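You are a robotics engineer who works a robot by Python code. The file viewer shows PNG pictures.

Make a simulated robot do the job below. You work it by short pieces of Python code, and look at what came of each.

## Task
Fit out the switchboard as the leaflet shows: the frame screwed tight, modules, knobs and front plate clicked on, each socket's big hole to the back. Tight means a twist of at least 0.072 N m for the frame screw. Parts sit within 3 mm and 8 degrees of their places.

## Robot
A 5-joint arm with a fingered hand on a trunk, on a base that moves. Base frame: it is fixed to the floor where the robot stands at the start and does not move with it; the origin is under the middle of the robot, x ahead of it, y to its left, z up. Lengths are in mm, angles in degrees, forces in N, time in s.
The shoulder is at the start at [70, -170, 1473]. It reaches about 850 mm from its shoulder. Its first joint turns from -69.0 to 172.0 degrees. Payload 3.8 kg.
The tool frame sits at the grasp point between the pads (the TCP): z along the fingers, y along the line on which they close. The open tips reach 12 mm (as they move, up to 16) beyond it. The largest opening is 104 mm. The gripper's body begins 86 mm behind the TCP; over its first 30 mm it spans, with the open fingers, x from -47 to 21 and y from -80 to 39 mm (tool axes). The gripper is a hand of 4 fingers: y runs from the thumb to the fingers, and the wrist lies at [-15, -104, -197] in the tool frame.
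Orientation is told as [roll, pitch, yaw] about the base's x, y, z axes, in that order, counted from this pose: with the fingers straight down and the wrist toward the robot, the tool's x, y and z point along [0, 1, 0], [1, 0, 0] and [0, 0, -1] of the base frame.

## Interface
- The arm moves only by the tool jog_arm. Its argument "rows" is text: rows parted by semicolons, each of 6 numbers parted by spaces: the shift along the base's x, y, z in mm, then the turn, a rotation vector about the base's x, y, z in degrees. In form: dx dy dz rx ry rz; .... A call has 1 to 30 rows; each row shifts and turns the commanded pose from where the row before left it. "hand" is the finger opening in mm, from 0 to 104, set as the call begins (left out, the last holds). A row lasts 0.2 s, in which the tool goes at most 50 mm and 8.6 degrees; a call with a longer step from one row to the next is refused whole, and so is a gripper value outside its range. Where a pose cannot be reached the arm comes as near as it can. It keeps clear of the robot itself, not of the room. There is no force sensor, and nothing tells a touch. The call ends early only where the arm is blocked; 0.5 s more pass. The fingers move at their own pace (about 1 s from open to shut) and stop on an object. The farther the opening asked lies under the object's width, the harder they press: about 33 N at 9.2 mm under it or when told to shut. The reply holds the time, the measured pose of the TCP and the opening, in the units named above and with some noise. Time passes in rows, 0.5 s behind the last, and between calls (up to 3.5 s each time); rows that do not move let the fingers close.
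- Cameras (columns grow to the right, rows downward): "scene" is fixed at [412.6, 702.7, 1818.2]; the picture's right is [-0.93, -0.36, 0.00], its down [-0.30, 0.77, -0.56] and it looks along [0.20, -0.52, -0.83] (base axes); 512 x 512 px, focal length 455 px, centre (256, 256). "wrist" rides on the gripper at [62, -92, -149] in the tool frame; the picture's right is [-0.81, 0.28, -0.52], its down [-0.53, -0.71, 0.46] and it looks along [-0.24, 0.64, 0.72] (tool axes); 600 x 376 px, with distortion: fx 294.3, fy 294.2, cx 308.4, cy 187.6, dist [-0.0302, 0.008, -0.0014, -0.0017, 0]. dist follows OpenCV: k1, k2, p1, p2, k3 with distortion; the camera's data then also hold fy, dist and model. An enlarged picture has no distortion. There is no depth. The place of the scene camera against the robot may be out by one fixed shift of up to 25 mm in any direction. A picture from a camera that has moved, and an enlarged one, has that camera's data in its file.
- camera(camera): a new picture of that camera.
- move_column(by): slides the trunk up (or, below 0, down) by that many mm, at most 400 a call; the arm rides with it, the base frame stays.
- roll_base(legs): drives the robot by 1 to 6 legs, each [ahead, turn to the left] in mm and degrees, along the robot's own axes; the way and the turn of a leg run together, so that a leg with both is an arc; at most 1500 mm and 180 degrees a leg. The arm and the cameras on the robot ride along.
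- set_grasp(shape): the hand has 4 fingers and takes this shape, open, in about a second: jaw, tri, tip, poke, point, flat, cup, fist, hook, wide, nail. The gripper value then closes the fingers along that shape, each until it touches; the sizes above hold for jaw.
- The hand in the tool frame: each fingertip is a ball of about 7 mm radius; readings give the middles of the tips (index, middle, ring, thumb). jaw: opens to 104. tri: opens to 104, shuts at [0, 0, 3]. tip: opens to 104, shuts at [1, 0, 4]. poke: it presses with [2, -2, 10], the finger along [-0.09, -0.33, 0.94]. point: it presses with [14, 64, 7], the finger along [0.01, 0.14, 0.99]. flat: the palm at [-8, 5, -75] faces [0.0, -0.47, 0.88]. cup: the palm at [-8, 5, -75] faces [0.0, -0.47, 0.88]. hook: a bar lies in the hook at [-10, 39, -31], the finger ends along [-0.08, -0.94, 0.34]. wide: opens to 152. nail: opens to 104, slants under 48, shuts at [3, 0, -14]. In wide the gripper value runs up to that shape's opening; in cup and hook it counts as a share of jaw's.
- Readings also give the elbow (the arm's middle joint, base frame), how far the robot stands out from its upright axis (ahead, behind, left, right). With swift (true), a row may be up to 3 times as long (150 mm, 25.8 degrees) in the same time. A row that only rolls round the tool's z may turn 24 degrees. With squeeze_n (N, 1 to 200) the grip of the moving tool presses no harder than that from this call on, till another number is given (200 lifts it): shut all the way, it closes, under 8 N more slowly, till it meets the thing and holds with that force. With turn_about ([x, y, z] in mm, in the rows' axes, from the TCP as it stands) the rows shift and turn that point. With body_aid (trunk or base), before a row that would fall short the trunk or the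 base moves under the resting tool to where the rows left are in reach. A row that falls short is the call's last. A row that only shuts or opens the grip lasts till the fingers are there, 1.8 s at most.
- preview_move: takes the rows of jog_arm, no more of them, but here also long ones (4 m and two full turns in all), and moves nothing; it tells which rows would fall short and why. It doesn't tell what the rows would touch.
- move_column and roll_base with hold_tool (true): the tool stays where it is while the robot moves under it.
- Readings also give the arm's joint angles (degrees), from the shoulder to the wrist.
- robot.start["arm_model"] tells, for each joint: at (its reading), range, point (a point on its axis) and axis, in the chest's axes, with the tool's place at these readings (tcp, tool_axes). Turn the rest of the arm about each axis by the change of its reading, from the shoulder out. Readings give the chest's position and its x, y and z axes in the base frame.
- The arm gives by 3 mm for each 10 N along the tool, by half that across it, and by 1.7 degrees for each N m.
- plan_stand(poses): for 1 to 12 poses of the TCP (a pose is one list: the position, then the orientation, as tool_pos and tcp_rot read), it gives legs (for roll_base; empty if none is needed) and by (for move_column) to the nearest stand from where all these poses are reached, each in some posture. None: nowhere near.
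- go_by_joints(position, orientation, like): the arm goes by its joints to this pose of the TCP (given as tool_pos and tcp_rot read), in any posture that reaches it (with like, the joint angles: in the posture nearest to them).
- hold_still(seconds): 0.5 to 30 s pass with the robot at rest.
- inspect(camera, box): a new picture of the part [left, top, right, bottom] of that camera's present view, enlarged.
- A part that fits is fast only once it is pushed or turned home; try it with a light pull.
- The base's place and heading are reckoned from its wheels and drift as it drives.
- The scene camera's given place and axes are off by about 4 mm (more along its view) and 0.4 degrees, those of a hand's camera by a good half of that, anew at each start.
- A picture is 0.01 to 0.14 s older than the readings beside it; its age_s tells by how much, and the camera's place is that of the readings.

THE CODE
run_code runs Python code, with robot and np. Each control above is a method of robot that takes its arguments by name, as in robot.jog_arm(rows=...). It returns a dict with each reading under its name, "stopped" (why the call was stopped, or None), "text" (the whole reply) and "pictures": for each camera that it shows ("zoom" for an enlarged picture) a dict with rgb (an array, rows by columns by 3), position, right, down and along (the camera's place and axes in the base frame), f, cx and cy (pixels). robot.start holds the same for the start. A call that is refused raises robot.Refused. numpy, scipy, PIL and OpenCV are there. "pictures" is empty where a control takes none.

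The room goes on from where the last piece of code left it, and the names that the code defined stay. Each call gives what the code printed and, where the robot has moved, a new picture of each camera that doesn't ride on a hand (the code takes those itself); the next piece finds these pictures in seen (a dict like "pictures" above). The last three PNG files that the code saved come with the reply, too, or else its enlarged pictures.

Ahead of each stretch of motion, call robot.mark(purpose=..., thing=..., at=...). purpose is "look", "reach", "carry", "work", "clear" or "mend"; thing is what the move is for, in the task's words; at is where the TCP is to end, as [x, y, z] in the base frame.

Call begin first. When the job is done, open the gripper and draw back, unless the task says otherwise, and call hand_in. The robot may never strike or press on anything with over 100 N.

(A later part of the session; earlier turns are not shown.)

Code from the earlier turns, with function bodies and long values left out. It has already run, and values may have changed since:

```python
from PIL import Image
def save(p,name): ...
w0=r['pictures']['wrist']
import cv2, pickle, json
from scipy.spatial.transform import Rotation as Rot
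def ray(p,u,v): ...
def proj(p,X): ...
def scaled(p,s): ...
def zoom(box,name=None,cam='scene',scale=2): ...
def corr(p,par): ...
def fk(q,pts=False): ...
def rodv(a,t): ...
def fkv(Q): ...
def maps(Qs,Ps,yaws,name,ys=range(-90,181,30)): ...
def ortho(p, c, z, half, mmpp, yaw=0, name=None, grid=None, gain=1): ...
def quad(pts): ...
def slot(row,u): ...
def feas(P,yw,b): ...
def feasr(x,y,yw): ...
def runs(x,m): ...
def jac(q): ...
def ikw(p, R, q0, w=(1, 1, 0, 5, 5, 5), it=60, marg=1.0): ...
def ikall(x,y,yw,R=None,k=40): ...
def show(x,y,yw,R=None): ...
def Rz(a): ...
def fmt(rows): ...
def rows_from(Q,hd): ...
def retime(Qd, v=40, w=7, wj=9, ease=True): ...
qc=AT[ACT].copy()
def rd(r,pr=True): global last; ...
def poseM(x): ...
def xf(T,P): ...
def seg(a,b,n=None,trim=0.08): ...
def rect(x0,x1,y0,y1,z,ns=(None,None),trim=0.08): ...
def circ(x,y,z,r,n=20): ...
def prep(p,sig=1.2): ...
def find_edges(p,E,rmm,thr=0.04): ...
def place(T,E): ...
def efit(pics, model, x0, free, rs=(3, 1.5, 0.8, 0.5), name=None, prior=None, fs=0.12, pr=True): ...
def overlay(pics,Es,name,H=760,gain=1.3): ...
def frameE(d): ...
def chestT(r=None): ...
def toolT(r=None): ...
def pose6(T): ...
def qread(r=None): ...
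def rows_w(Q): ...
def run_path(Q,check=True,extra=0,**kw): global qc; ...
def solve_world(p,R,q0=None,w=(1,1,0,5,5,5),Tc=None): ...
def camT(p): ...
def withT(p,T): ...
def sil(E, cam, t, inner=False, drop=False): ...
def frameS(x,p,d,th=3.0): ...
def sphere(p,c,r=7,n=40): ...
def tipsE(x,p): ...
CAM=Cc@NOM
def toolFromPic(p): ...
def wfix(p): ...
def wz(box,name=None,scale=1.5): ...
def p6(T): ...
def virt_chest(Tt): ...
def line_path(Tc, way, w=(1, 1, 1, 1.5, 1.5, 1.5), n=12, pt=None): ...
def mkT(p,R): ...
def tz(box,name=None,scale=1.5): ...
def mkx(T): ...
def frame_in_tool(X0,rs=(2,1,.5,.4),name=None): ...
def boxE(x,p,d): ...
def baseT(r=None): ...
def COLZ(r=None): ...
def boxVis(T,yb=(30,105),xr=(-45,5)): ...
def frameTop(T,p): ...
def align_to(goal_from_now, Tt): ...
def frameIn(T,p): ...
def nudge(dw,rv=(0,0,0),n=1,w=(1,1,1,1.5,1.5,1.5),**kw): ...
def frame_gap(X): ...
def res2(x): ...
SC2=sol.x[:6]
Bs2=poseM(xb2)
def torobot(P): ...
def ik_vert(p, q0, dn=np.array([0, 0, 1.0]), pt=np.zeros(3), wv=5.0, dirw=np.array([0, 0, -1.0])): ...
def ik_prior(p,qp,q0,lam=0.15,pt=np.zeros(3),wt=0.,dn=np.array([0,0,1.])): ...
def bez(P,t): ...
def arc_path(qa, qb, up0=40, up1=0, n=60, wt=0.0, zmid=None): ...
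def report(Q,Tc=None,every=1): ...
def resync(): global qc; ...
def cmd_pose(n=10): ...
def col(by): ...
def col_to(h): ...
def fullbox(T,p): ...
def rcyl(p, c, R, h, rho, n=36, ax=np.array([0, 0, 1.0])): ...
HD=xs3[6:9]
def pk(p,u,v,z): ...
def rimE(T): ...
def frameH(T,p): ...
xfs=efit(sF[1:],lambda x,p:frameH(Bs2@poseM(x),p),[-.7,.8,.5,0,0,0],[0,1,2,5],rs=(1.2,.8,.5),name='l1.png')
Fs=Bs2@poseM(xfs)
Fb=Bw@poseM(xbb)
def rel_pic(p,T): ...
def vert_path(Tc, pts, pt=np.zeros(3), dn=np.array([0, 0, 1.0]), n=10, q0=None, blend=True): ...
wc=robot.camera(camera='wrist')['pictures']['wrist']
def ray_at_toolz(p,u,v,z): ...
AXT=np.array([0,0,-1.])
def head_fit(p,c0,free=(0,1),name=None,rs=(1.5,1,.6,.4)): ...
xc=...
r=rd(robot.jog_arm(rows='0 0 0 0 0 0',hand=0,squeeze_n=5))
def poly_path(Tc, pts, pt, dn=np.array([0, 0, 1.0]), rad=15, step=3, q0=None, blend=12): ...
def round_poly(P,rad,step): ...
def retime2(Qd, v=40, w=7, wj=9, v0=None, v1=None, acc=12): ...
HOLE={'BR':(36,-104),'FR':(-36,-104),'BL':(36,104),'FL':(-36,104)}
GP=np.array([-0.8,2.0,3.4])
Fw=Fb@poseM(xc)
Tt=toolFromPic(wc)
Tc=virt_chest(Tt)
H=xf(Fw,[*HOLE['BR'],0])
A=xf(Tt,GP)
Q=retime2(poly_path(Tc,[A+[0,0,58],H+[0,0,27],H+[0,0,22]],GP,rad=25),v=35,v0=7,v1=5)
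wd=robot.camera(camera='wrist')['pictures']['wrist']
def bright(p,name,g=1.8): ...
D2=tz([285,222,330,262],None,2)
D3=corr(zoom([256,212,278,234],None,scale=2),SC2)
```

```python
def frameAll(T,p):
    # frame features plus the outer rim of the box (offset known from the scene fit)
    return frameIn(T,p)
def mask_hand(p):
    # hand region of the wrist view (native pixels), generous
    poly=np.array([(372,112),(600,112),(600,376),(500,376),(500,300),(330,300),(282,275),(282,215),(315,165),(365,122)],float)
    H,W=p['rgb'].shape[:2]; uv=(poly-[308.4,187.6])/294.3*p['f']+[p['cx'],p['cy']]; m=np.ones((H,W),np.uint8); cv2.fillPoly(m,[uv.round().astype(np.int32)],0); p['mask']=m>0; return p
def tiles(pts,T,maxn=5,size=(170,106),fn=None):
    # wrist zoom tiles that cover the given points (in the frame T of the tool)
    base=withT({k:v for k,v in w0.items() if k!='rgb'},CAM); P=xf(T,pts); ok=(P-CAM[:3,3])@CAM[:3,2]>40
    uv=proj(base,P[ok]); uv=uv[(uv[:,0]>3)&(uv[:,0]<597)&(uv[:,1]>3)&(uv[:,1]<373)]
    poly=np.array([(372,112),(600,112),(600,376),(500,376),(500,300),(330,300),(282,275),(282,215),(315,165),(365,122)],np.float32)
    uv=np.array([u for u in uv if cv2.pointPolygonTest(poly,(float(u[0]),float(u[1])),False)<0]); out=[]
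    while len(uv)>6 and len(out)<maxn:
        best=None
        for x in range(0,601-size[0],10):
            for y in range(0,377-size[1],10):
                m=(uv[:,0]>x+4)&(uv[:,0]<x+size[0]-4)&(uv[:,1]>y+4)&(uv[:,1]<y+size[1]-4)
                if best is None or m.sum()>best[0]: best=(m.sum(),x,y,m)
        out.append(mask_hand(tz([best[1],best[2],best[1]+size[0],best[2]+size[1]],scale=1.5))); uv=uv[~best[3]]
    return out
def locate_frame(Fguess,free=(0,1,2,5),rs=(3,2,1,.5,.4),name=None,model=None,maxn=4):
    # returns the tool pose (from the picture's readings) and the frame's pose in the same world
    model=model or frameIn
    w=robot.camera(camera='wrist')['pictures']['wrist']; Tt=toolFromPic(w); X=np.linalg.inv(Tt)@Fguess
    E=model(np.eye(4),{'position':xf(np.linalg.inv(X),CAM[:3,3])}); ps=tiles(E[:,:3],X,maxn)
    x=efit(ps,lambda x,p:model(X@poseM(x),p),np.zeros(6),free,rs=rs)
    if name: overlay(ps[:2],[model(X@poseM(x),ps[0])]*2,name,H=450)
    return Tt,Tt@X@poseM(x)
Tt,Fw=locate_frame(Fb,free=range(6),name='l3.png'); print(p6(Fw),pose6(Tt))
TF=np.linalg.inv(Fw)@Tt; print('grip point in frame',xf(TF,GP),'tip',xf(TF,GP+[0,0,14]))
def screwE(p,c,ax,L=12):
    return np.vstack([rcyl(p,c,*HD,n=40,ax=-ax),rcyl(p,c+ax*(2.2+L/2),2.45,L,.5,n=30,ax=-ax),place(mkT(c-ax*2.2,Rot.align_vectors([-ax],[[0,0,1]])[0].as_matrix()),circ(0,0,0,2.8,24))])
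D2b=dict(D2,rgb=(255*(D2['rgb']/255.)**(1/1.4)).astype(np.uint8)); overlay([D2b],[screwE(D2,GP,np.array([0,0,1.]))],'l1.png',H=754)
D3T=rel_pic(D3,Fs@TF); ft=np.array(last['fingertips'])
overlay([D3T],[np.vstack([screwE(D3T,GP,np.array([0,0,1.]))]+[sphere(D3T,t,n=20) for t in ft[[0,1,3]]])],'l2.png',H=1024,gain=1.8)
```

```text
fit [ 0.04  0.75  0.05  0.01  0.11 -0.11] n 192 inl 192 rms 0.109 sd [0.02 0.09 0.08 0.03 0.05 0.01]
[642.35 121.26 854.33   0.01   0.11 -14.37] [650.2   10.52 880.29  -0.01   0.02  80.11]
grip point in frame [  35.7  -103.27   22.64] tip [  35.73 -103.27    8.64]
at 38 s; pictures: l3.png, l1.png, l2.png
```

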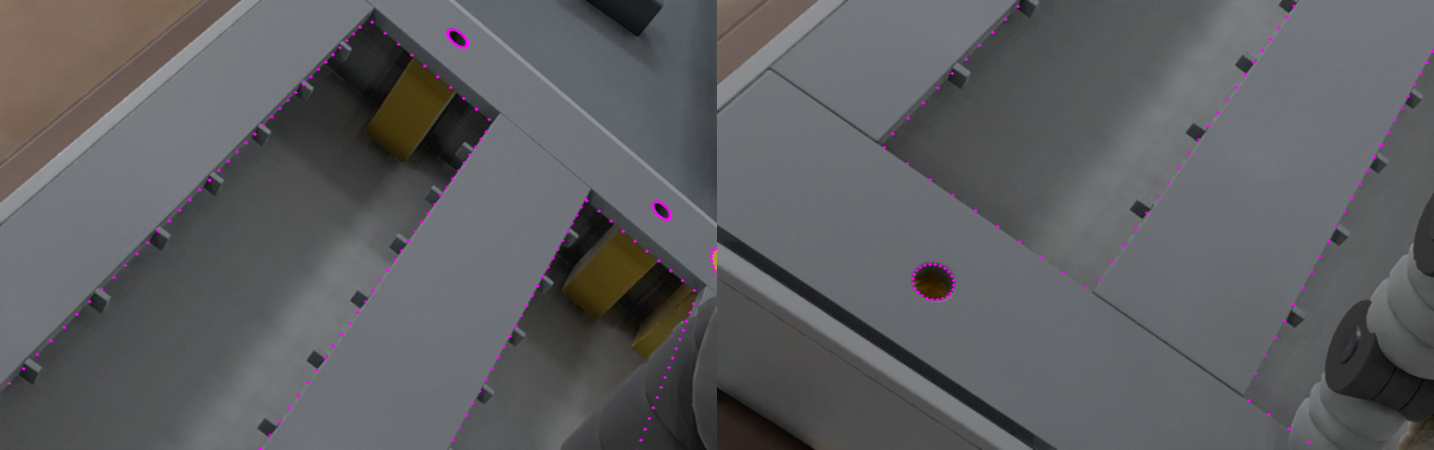

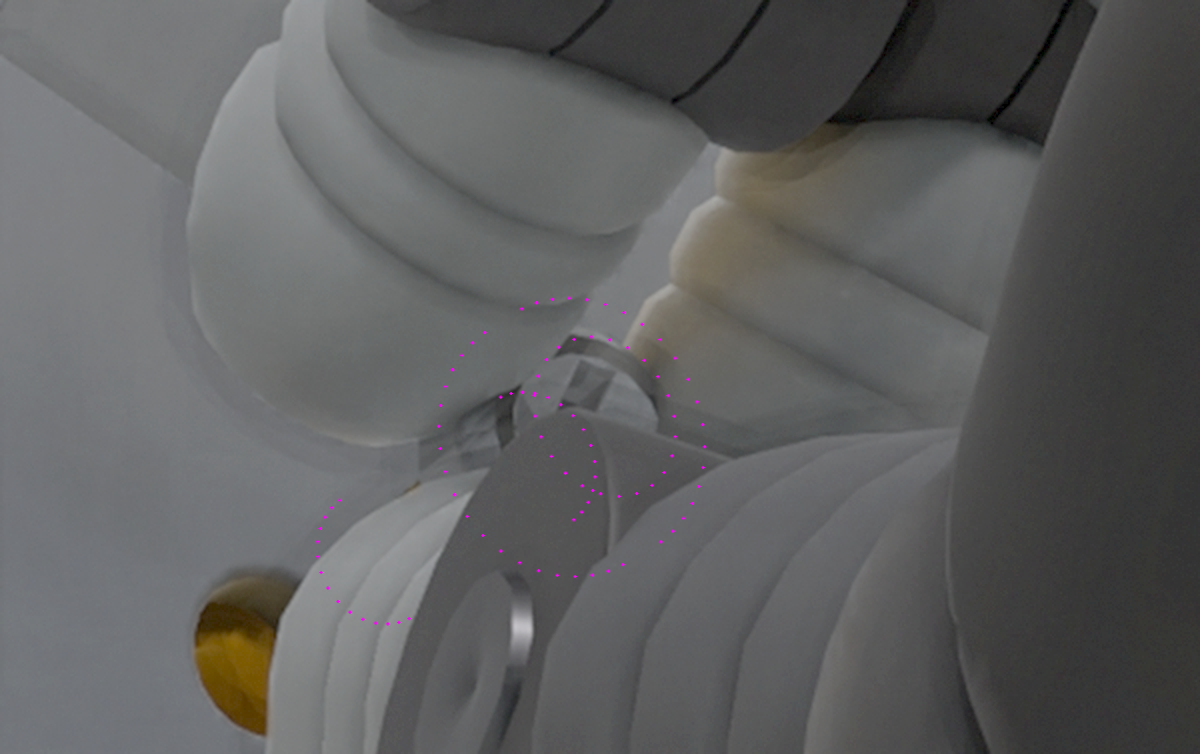

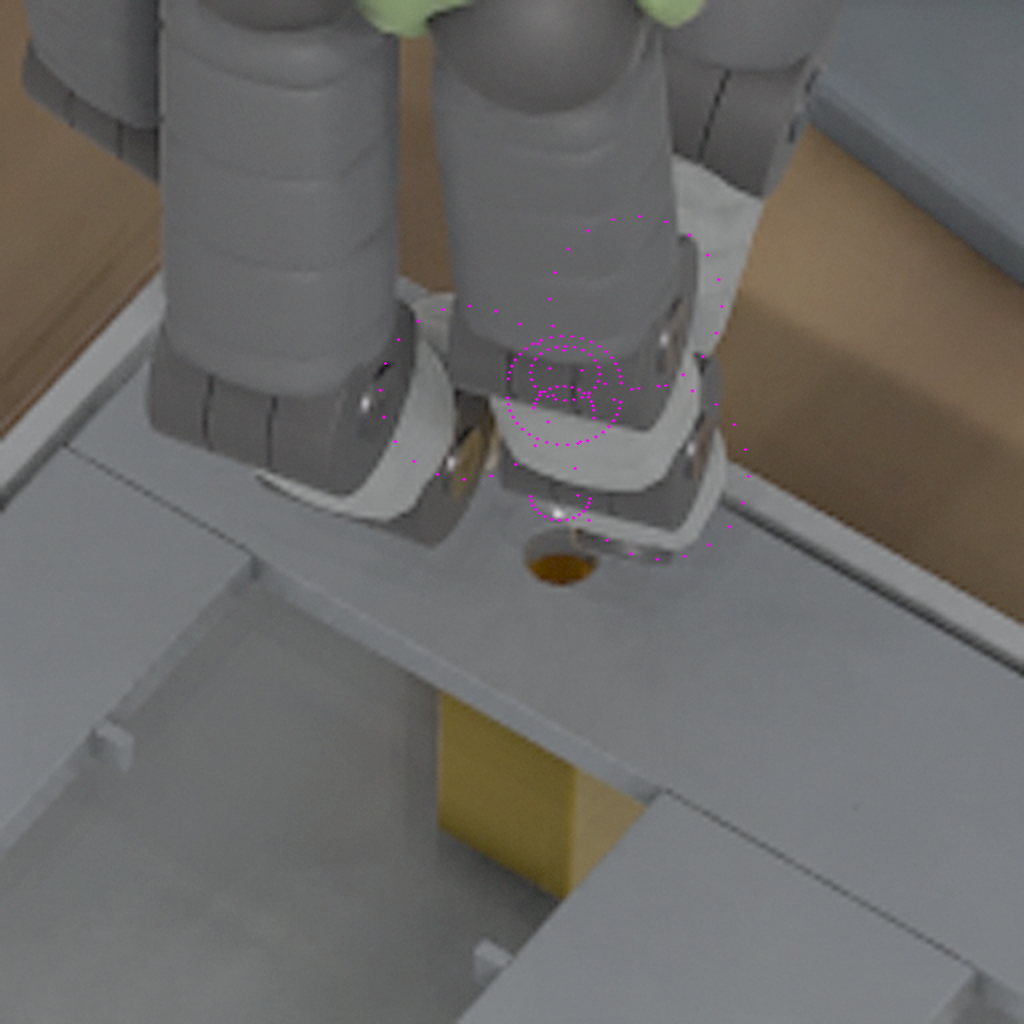

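```python
GP=np.array([-0.7,1.6,3.6]); TIP=GP+[0,0,14.2]
resync(); Tc=virt_chest(Tt); hx,hy=HOLE['BR']
pts=[xf(Fw,[hx+.2,hy-.2,3]),xf(Fw,[hx+.2,hy-.2,-1.8]),xf(Fw,[hx+1.1,hy-1.1,-3.4])]
Q=retime2(poly_path(Tc,pts,TIP,rad=1.5,step=.7,blend=4),v=3.5,w=2,v0=3,v1=1.2); report(Q,Tc)
run_path(Q); print(last['fingertips'])
Tt,Fw2=locate_frame(Fw); TF=np.linalg.inv(Fw2)@Tt; print('grip point in frame',xf(TF,GP))
D2=tz([285,222,330,262],None,2); overlay([D2],[screwE(D2,GP,np.array([0,0,1.]))],'l1.png',H=500,gain=1.8)
def frame_scene():
    sF=[corr(zoom(b),SC2) for b in ([195,245,280,330],[230,205,315,290])]
    return efit(sF,lambda x,p:frameH(Bs2@poseM(x),p),xfs,[0,1,5],rs=(1.2,.8,.5))
xfs2=frame_scene()
D3=corr(zoom([256,212,278,234],None,scale=1.5),SC2); bright(D3,'l2.png')
```

```text
[-54.  71.  80.  13.  66.] box [  34. -105.   27.] [-0.  0. 80.]
[-54.  70.  81.  12.  67.] box [  34. -105.   25.] [-0.  0. 78.]
[-53.  69.  81.  10.  68.] box [  34. -105.   22.] [-0.  0. 77.]
[-53.  69.  81.   9.  69.] box [  34. -105.   20.] [-0.  0. 75.]
[-52.  68.  82.   7.  69.] box [  34. -105.   18.] [-0.  0. 73.]
[-52.  68.  82.   6.  70.] box [  34. -106.   16.] [-0. -0. 72.]
[-52.  67.  82.   6.  70.] box [  35. -106.   15.] [-0. -0. 71.]
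t 39.8 tcp [652.7, 8.1, 867.9] [0.1, 0.0, 71.3] gap 0.1 q [-52.1  67.3  81.7   6.1  70.1] base [69.3, -81.8, 74.9] chest [69.0, -80.3, 1403.9]  
   cmd [651.11   9.88 868.61  -0.03  -0.16  71.41] dq [-0.08 -0.01 -0.09  0.15  0.12]
[[8.3, 2.1, 3.1], [-9.4, 2.1, 3.0], [-24.7, -4.8, -63.3], [0.0, -3.9, 1.6]]
fit [0.51 0.13 2.13 0.   0.   0.19] n 228 inl 205 rms 0.126 sd [0.01 0.08 0.05 0.01]
grip point in frame [  36.78 -105.23    9.49]
fit [-1.03  1.01  0.85  0.    0.   -0.  ] n 218 inl 218 rms 0.082 sd [0.01 0.03 0.01]
at 40 s; pictures: scene, l1.png, l2.png
```

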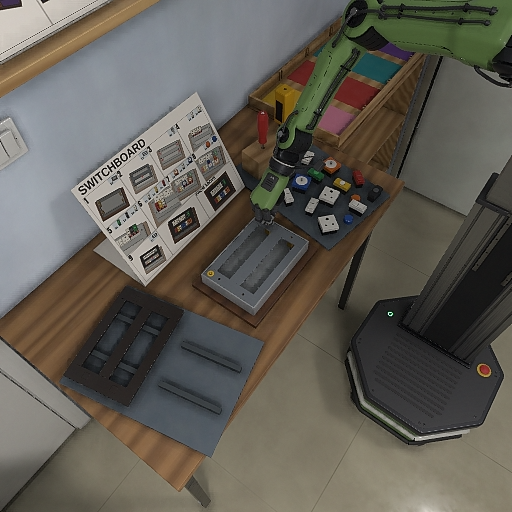

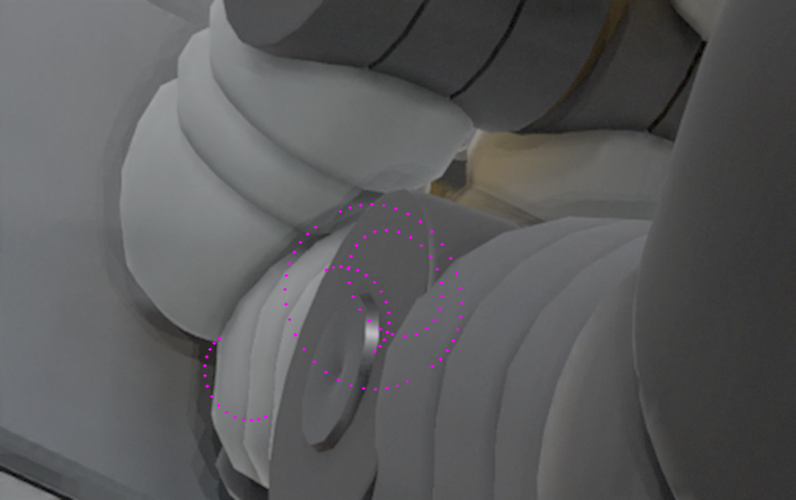

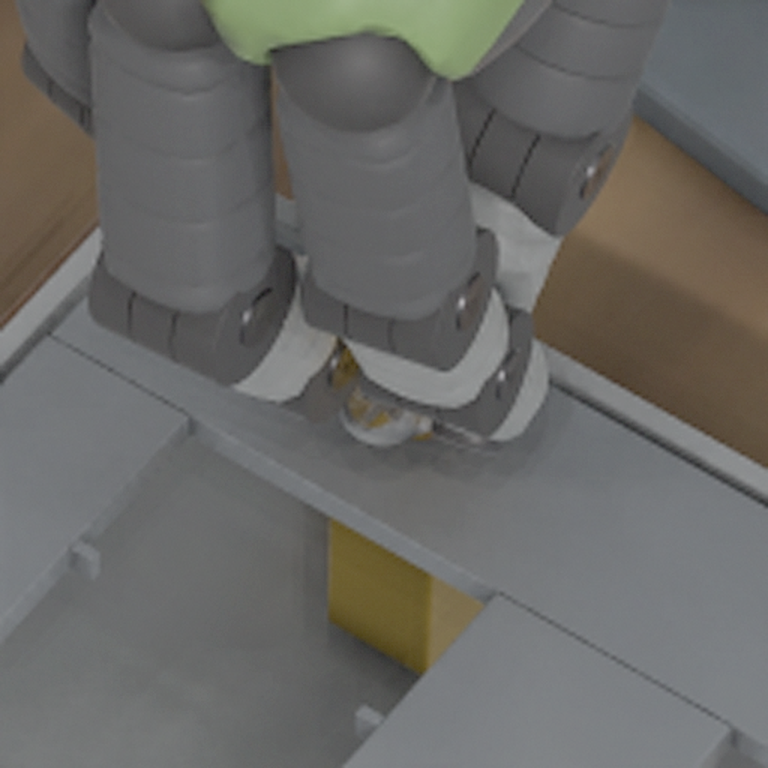

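```python
D3=corr(zoom([260,217,274,231],None,scale=2),SC2); bright(D3,'l1.png',1.6)
D3T=rel_pic(D3,Fs); ft=xf(TF,np.array(last['fingertips']))
print(ft)
overlay([D3T],[np.vstack([circ(36,-104,0,3.08,30)]+[sphere(D3T,t,n=30) for t in ft[[0,1,3]]])],'l2.png',H=800,gain=1.8)
bright(tz([290,205,340,255],None,2),'l3.png',1.8)
```

```text
[[  27.85 -104.03    9.98]
 [  45.49 -105.41   10.11]
 [  60.09 -113.75   76.4 ]
 [  35.65 -110.67   11.47]]
at 40 s; pictures: l1.png, l2.png, l3.png
```

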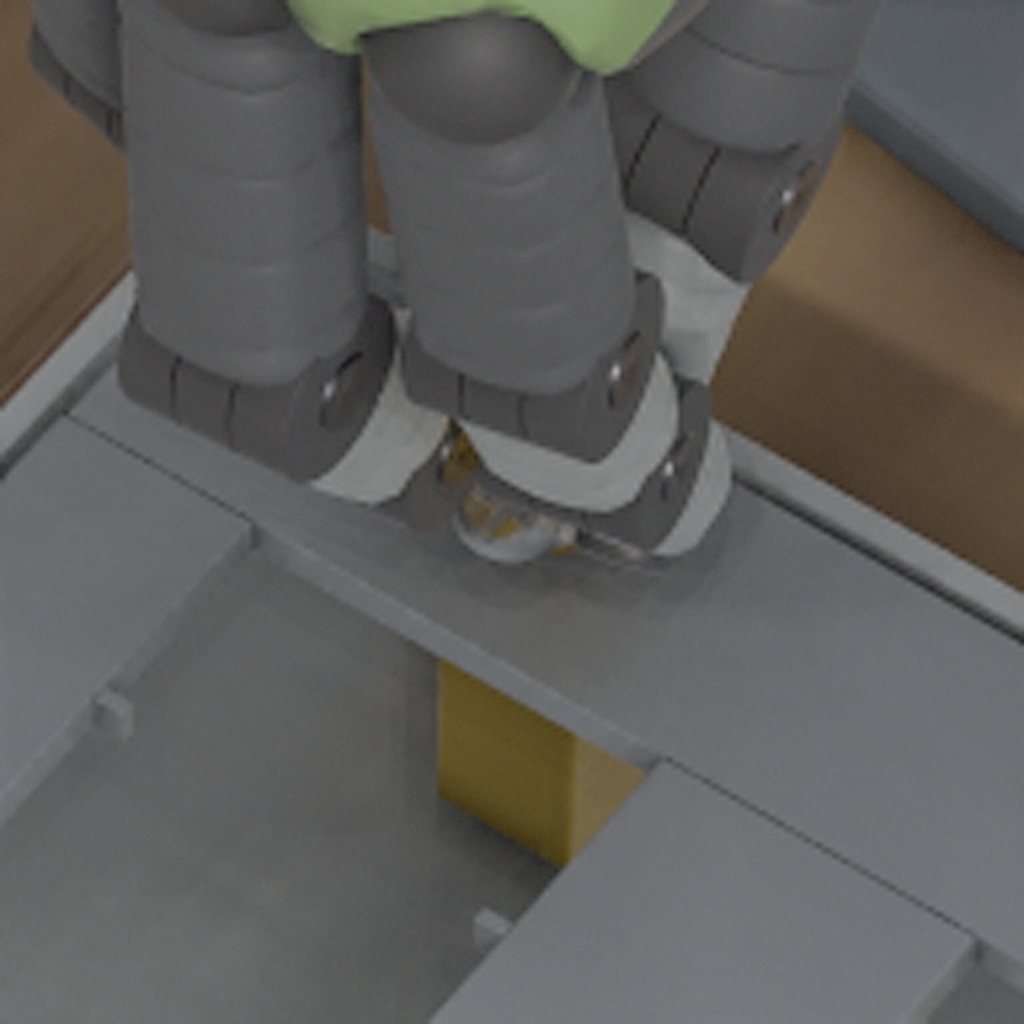

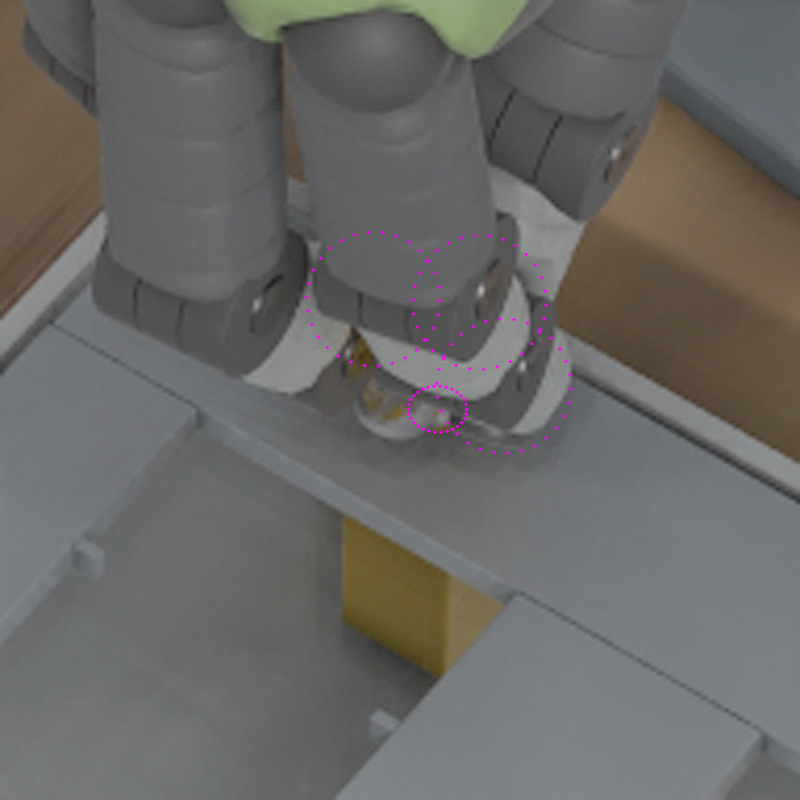

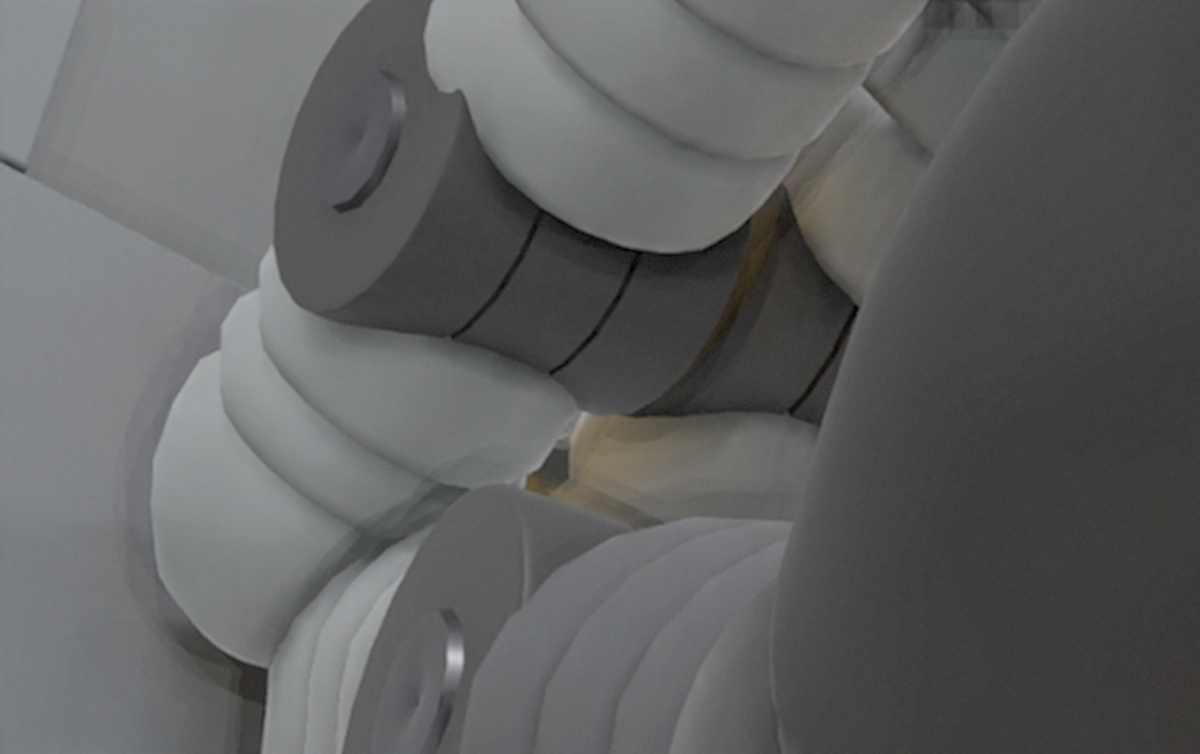

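```python
robot.mark(purpose='mend',thing='first frame screw',at=xf(Fw2,[36,-112,38]).round().tolist())
resync(); Tc=virt_chest(Tt); A=xf(TF,GP)
pts=[xf(Fw2,A+[0,-5,1.5]),xf(Fw2,A+[0,-8,22])]
Q=retime2(poly_path(Tc,pts,GP,rad=3,step=.7,blend=4),v=8,w=4,v0=2,v1=4)
run_path(Q); print(last['fingertips'])
Tt,Fw=locate_frame(Fw2); TF=np.linalg.inv(Fw)@Tt
D2=tz([250,200,340,290],None,2); bright(D2,'l1.png',1.4)
D3=corr(zoom([252,208,282,238],None,scale=1.5),SC2); bright(D3,'l2.png',1.5)
```

```text
t 41.6 tcp [651.0, 1.4, 890.0] [-0.2, 0.2, 90.6] gap 0.1 q [-56.9  73.9  77.6  22.   60.8] base [69.3, -81.8, 74.9] chest [69.1, -80.3, 1403.9]  
   cmd [649.62   0.95 890.36   0.1    0.12  90.55] dq [ 0.02 -0.09  0.04 -0.26 -0.31]
[[8.3, 2.1, 3.1], [-9.4, 2.1, 3.0], [-24.7, -4.8, -63.3], [0.0, -3.9, 1.6]]
fit [-0.58 -0.85 -1.68  0.    0.   -0.03] n 161 inl 151 rms 0.085 sd [0.02 0.08 0.07 0.01]
at 42 s; pictures: scene, l1.png, l2.png
```

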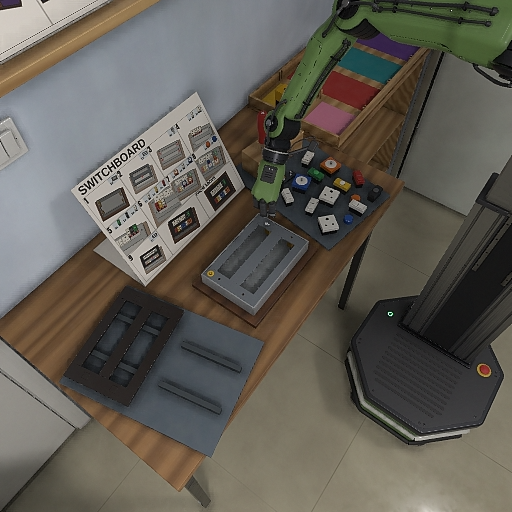

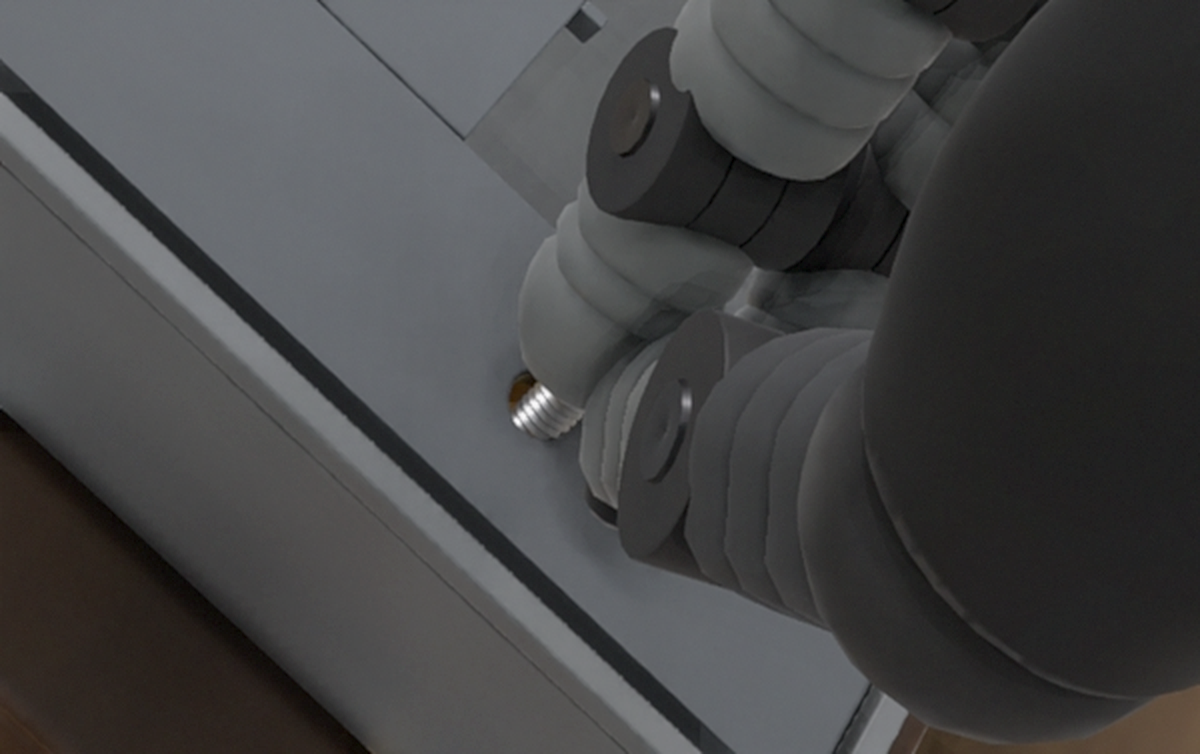

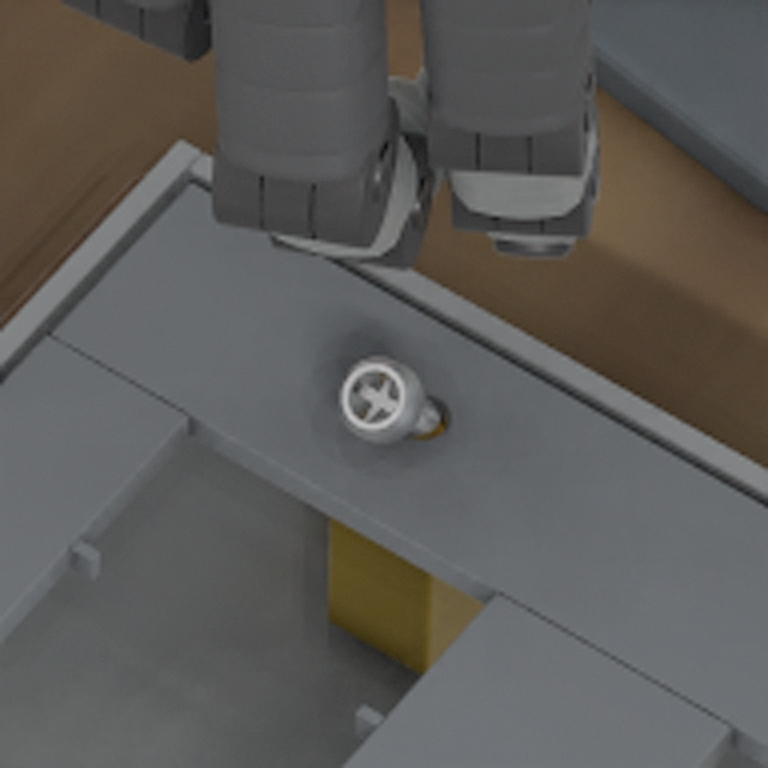

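```python
D3F=rel_pic(D3,Fs); D2F=withT(D2,TF@CAM)
def screw_pose(x):
    ax=np.array([x[3],x[4],1.]); ax/=np.linalg.norm(ax); return np.array(x[:3]),-ax   # centre of head, axis toward the tip
def screwFit(x,p):
    c,ax=screw_pose(x); Rr=Rot.align_vectors([-ax],[[0,0,1]])[0].as_matrix()
    if p is D3F: return np.vstack([rcyl(p,c,*HD,n=40,ax=-ax),place(mkT(c-ax*2.2,Rr),circ(0,0,0,2.8,24))])
    d=c-p['position']; a=np.cross(d,ax); a/=np.linalg.norm(a)
    return np.vstack([seg(c+ax*9+s*a*2.4,c+ax*13+s*a*2.4,10) for s in (1,-1)])
o,d=ray(D3F,383,400)
for z in (8,9,10,11):
    c=o+d*(z-o[2])/d[2]; print(c,proj(D2F,c),np.linalg.norm(c-[36,-104,-1]))
c=o+d*(10-o[2])/d[2]; ax=c-[36,-104,-1]
x=efit([D3F,D2F],screwFit,np.r_[c,ax[:2]/ax[2]],range(5),rs=(1,.7,.5,.4),prior=lambda y:np.array([(y[2]-10)*.1]))
c,ax=screw_pose(x); print(c,ax,'tip',c+14.2*ax,np.degrees(np.arccos(-ax[2])))
overlay([D2F,D3F],[screwE(D2F,c,ax),screwE(D3F,c,ax)],'l1.png',H=600,gain=1.4)
```

```text
[ 37.06 -98.26   8.  ] [624.38 339.44] 10.726659308126013
[ 36.62 -97.61   9.  ] [630.09 327.34] 11.885232314639373
[ 36.19 -96.95  10.  ] [635.83 315.21] 13.06497167110078
[ 35.75 -96.3   11.  ] [641.58 303.05] 14.26062525605953
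fit [ 36.77 -97.23   9.39  -0.02   0.7 ] n 58 inl 58 rms 0.057 sd [0.24 0.4  0.62 0.03 0.03]
[ 36.77 -97.23   9.39] [ 0.02 -0.57 -0.82] tip [  36.99 -105.35   -2.25] 34.93446102424018
at 42 s; pictures: l1.png
```

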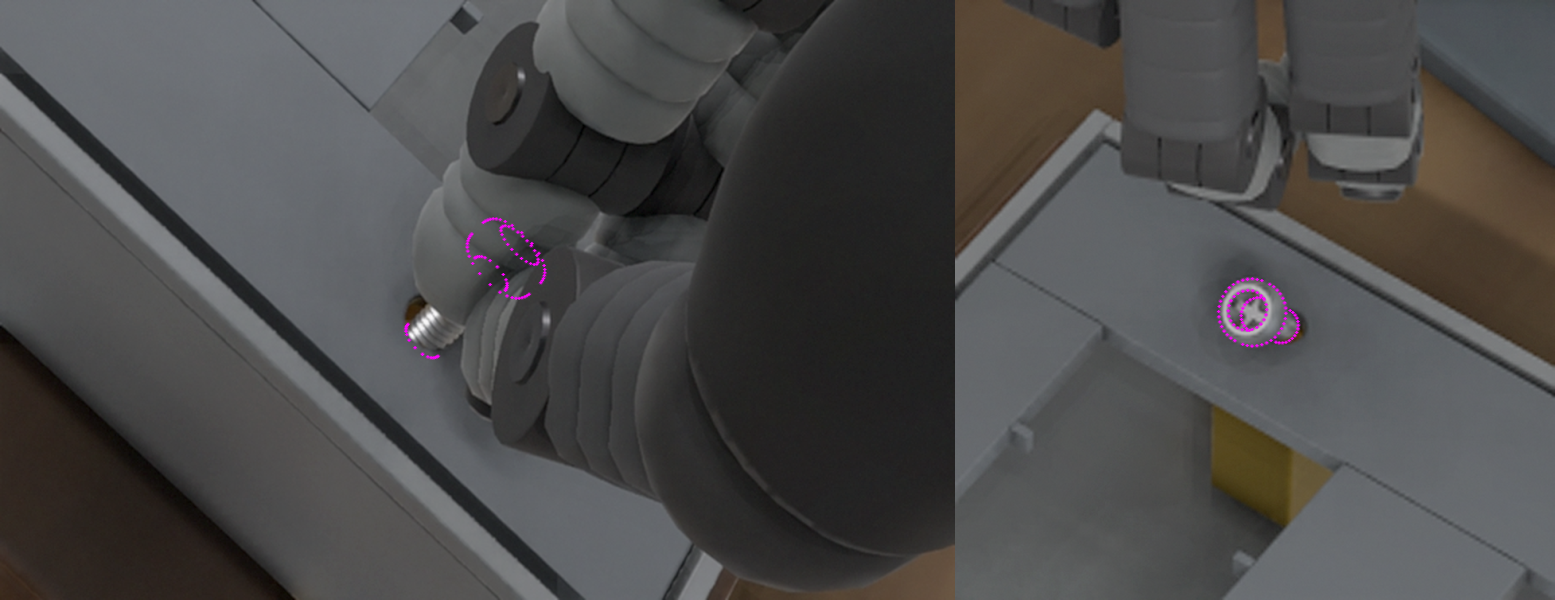

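```python
robot.mark(purpose='mend',thing='first frame screw',at=xf(Fw,[36,-106,14]).round().tolist())
GP=np.array([-0.4,1.8,3.4])
resync(); Tc=virt_chest(Tt); A=xf(TF,GP)
pts=[xf(Fw,[36.4,-104.3,A[2]]),xf(Fw,[36.4,-104.3,10.3])]
Q=retime2(poly_path(Tc,pts,GP,rad=5,step=.7,blend=4),v=6,w=4,v0=2,v1=2.5)
run_path(Q,hand=26); print(last['fingertips'])
Tt,Fw=locate_frame(Fw); TF=np.linalg.inv(Fw)@Tt; print(xf(TF,GP),xf(TF,np.array(last['fingertips'])))
D2=tz([265,200,345,280],None,1.5); bright(D2,'l1.png',1.4)
```

```text
t 43.5 tcp [650.5, 8.6, 869.0] [-0.1, 0.1, 71.1] gap 24.1 q [-52.3  67.6  82.2   5.3  70.3] base [69.3, -81.8, 74.9] chest [69.0, -80.4, 1403.9]  
   cmd [650.33   9.29 868.37  -0.1    0.04  71.29] dq [-0.12  0.23  0.14 -0.26  0.19]
[[9.2, 19.8, 4.2], [-8.1, 20.1, 4.2], [-25.4, -7.3, -55.7], [-0.8, -20.2, 4.0]]
fit [-0.06 -0.73 -1.6   0.    0.    0.02] n 184 inl 177 rms 0.113 sd [0.01 0.06 0.05 0.01]
[  36.06 -104.62   11.02] [[  27.91  -85.93   10.11]
 [  45.18  -86.99   10.18]
 [  60.05 -115.44   70.25]
 [  34.73 -126.59   10.49]]
at 43 s; pictures: scene, l1.png
```

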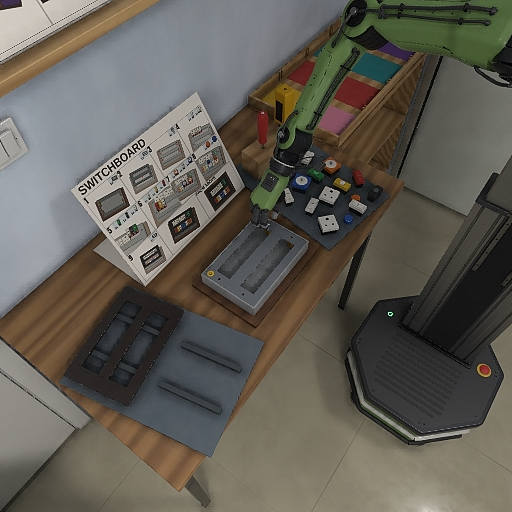

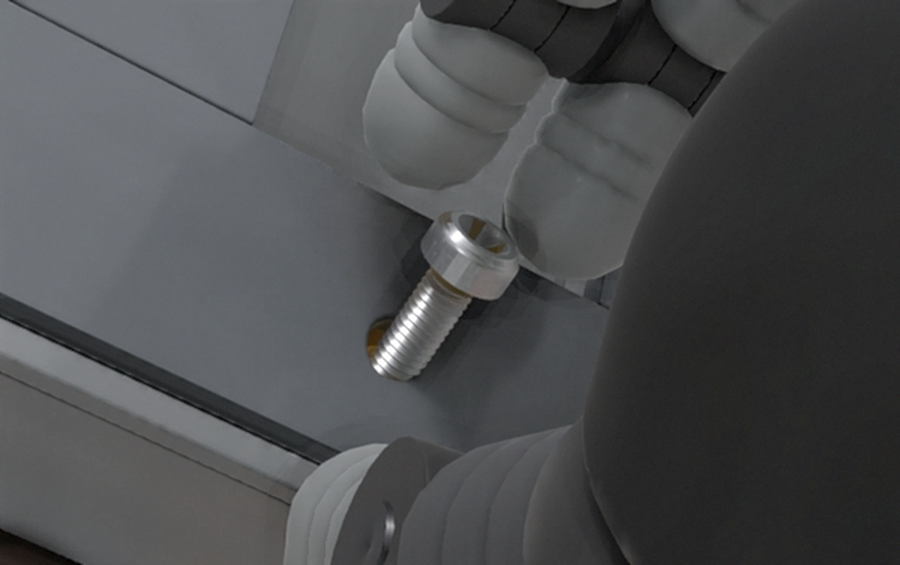

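```python
r=rd(robot.jog_arm(rows='0 0 0 0 0 0',hand=5.5,squeeze_n=3)); print(r['fingertips'],xf(TF,np.array(last['fingertips'])))
D2=tz([275,215,335,265],None,1.5); overlay([D2],[screwE(D2,xf(np.linalg.inv(TF),[36,-104,10.2]),np.array([0,0,1.]))],'l1.png',H=565,gain=1.4)
D3=corr(zoom([252,208,282,238],None,scale=1.5),SC2); bright(D3,'l2.png',1.5)
```

```text
t 44.6 tcp [650.6, 8.6, 869.1] [-0.2, 0.1, 71.2] gap 4.3 q [-52.3  67.6  82.2   5.4  70.3] base [69.3, -81.8, 74.9] chest [69.0, -80.3, 1403.9]  
[[8.9, 8.8, 4.1], [-8.5, 10.2, 4.1], [-24.8, -6.4, -56.5], [0.2, -9.8, 2.3]] [[  27.34  -96.92   10.25]
 [  44.8   -96.89   10.32]
 [  59.52 -114.49   71.04]
 [  34.55 -116.14   12.15]]
at 45 s; pictures: scene, l1.png, l2.png
```

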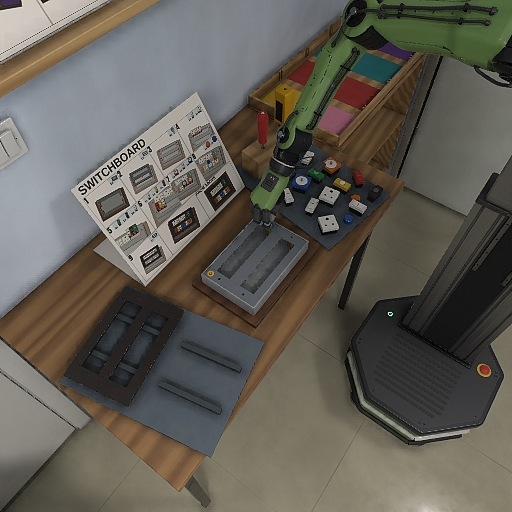

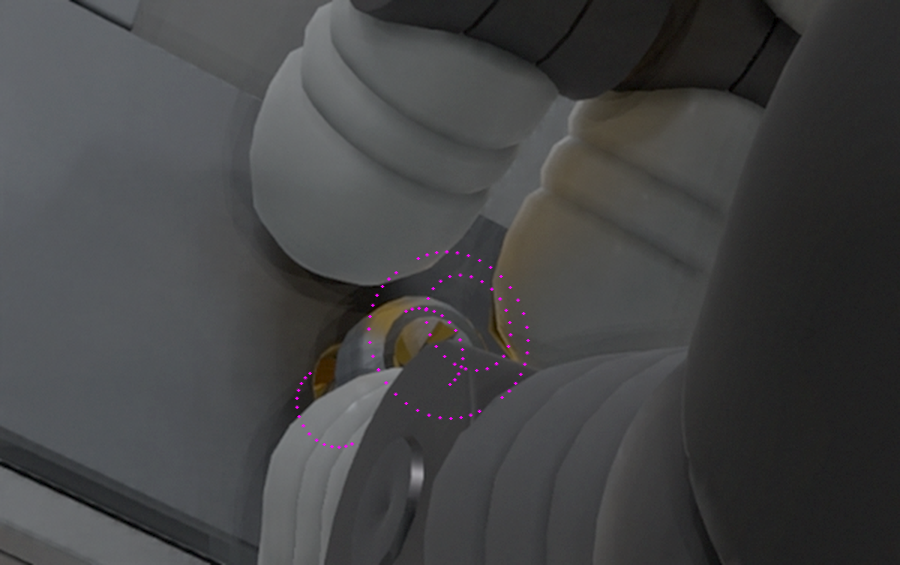

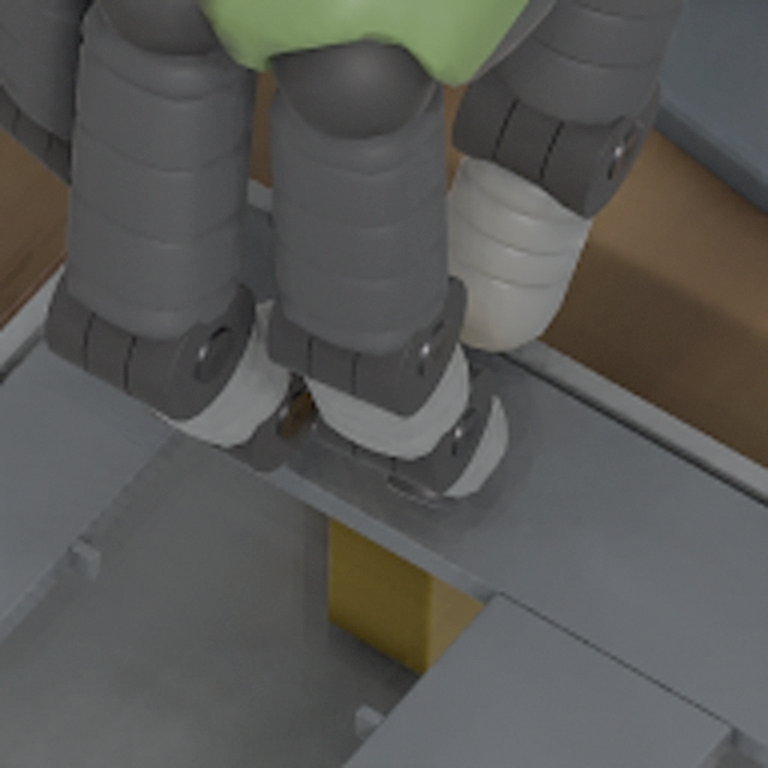

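```python
robot.mark(purpose='clear',thing='first frame screw',at=xf(Fw,[36,-112,40]).round().tolist())
resync(); Tc=virt_chest(Tt); A=xf(TF,GP)
pts=[xf(Fw,A+[0,0,12]),xf(Fw,A+[4,-14,24])]
Q=retime2(poly_path(Tc,pts,GP,rad=8,step=1,blend=4),v=12,w=5,v0=3,v1=5)
run_path(Q,hand=16); print(last['fingertips'])
Tt,Fw=locate_frame(Fw); TF=np.linalg.inv(Fw)@Tt
xfs2=frame_scene()
D2=tz([250,200,340,290],None,1.5); D3=corr(zoom([252,208,282,238],None,scale=1.5),SC2)
Fs=Bs2@poseM(xfs2); D3F=rel_pic(D3,Fs); D2F=withT(D2,TF@CAM)
overlay([D2F,D3F],[screwE(p,np.array([37,-105,7.]),np.array([0,0,-1.])) for p in (D2F,D3F)],'l1.png',H=600,gain=1.4)
```

```text
t 46.4 tcp [651.7, -3.6, 892.3] [0.1, -0.3, 93.3] gap 14.4 q [-57.3  74.3  75.8  25.8  59.1] base [69.3, -81.8, 74.9] chest [69.0, -80.4, 1403.9]  
   cmd [651.66  -5.27 892.92  -0.04  -0.02  93.46] dq [ 0.26 -0.17 -0.18  0.29  0.03]
[[8.9, 15.0, 3.2], [-7.8, 15.4, 5.2], [-24.3, -7.3, -54.2], [0.3, -17.0, 2.7]]
fit [-0.72  1.9   0.43  0.    0.    0.03] n 112 inl 111 rms 0.081 sd [0.03 0.1  0.08 0.02]
fit [-1.03  0.99  0.85  0.    0.   -0.01] n 216 inl 215 rms 0.082 sd [0.01 0.03 0.01]
at 46 s; pictures: scene, l1.png
```

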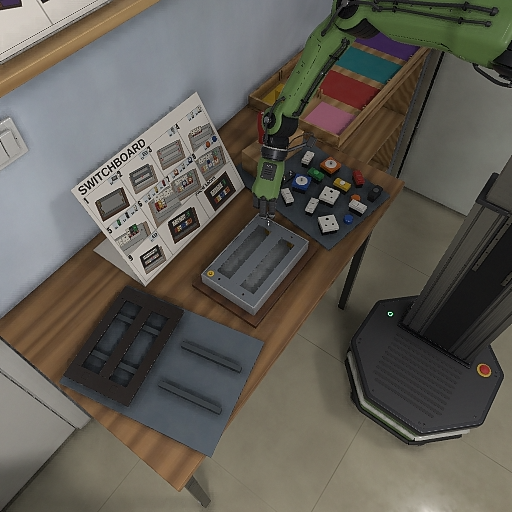

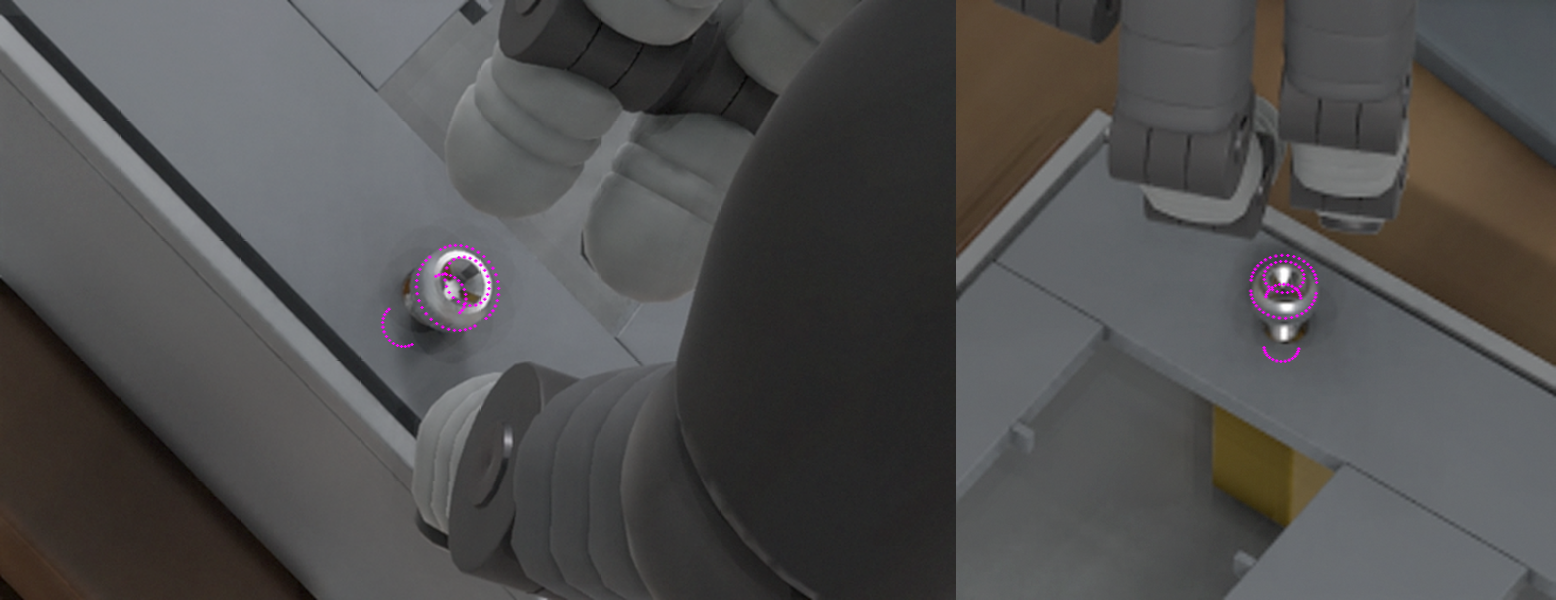

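```python
def screw_in_hole(h,TF,name=None,z0=6.5):
    c0=np.array([HOLE[h][0]+1,HOLE[h][1]-1,z0]); u=proj(withT({k:v for k,v in w0.items() if k!='rgb'},TF@CAM),c0)
    a=withT(tz([u[0]-40,u[1]-25,u[0]+40,u[1]+25],None,1.5),TF@CAM)
    u=proj(corr(robot.start['pictures']['scene'],SC2),xf(Fs,c0)); b_=rel_pic(corr(zoom([u[0]-14,u[1]-14,u[0]+14,u[1]+14],None,scale=1.2),SC2),Fs)
    x=efit([a,b_],lambda x,p:rcyl(p,x,*HD,n=48),c0,range(3),rs=(1.2,.8,.5,.4))
    if name: overlay([a,b_],[screwE(p,x,np.array([0,0,-1.])) for p in (a,b_)],name,H=450,gain=1.4)
    return x
SCR={'BR':screw_in_hole('BR',TF)}
# screws in the frame's coordinates
SF={2:np.array([117.5,-262.55,-30.35]),3:np.array([112.56,-292.09,-30.35])}; SF[4]=SF[3]*2-SF[2]
GP=np.array([-0.3,1.8,3.4])
S=xf(Fw,SF[2]); robot.mark(purpose='reach',thing='second frame screw',at=(S+[0,0,3]).round().tolist())
resync(); Tc=virt_chest(Tt); A=xf(Tt,GP)
Q=retime2(poly_path(Tc,[np.r_[S[:2],A[2]-14],S+[0,0,17]],GP,rad=25),v=35,v0=10,v1=5); report(Q,Tc,2)
run_path(Q,hand=14)
def look_screw(S,Tt=None,name='l1.png'):
    w=robot.camera(camera='wrist')['pictures']['wrist']; Tt=toolFromPic(w); c=xf(np.linalg.inv(Tt),S); u=proj(withT(w,CAM),c)
    p=tz([u[0]-45,u[1]-30,u[0]+45,u[1]+30],None,1.5); overlay([p],[rcyl(p,c,*HD,ax=AXT)],name,H=500,gain=1.5); return Tt,p,c
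Tt,p,c=look_screw(S); print(c)
```

```text
fit [  36.82 -104.94    5.59] n 61 inl 61 rms 0.086 sd [0.03 0.04 0.06]
[-57.  74.  76.  26.  59.] box [  38. -119.   39.] [ 0. -0. 93.]
[-59.  73.  71.  31.  56.] box [  53. -147.   36.] [ 0.  0. 95.]
[-59.  68.  61.  40.  53.] box [  83. -203.   31.] [-0. -0. 93.]
[-57.  63.  51.  46.  54.] box [ 111. -255.   23.] [-0.  0. 85.]
[-54.  59.  49.  42.  58.] box [ 115. -263.    6.] [-0.  0. 77.]
[-52.  57.  49.  38.  60.] box [ 115. -263.   -7.] [-0. -0. 71.]
[-51.  57.  49.  38.  61.] box [ 115. -263.  -10.] [-0. -0. 70.]
t 49.6 tcp [690.4, -163.4, 844.3] [0.0, 0.1, 70.2] gap 13.7 q [-51.3  57.   49.1  37.5  60.6] base [69.3, -81.8, 74.9] chest [69.0, -80.4, 1403.9]  
   cmd [ 690.7  -163.39  844.59   -0.07    0.     70.16] dq [-0.06  0.07  0.02 -0.01  0.05]
[ 0.28  2.33 21.59]
at 50 s; pictures: scene, l1.png
```

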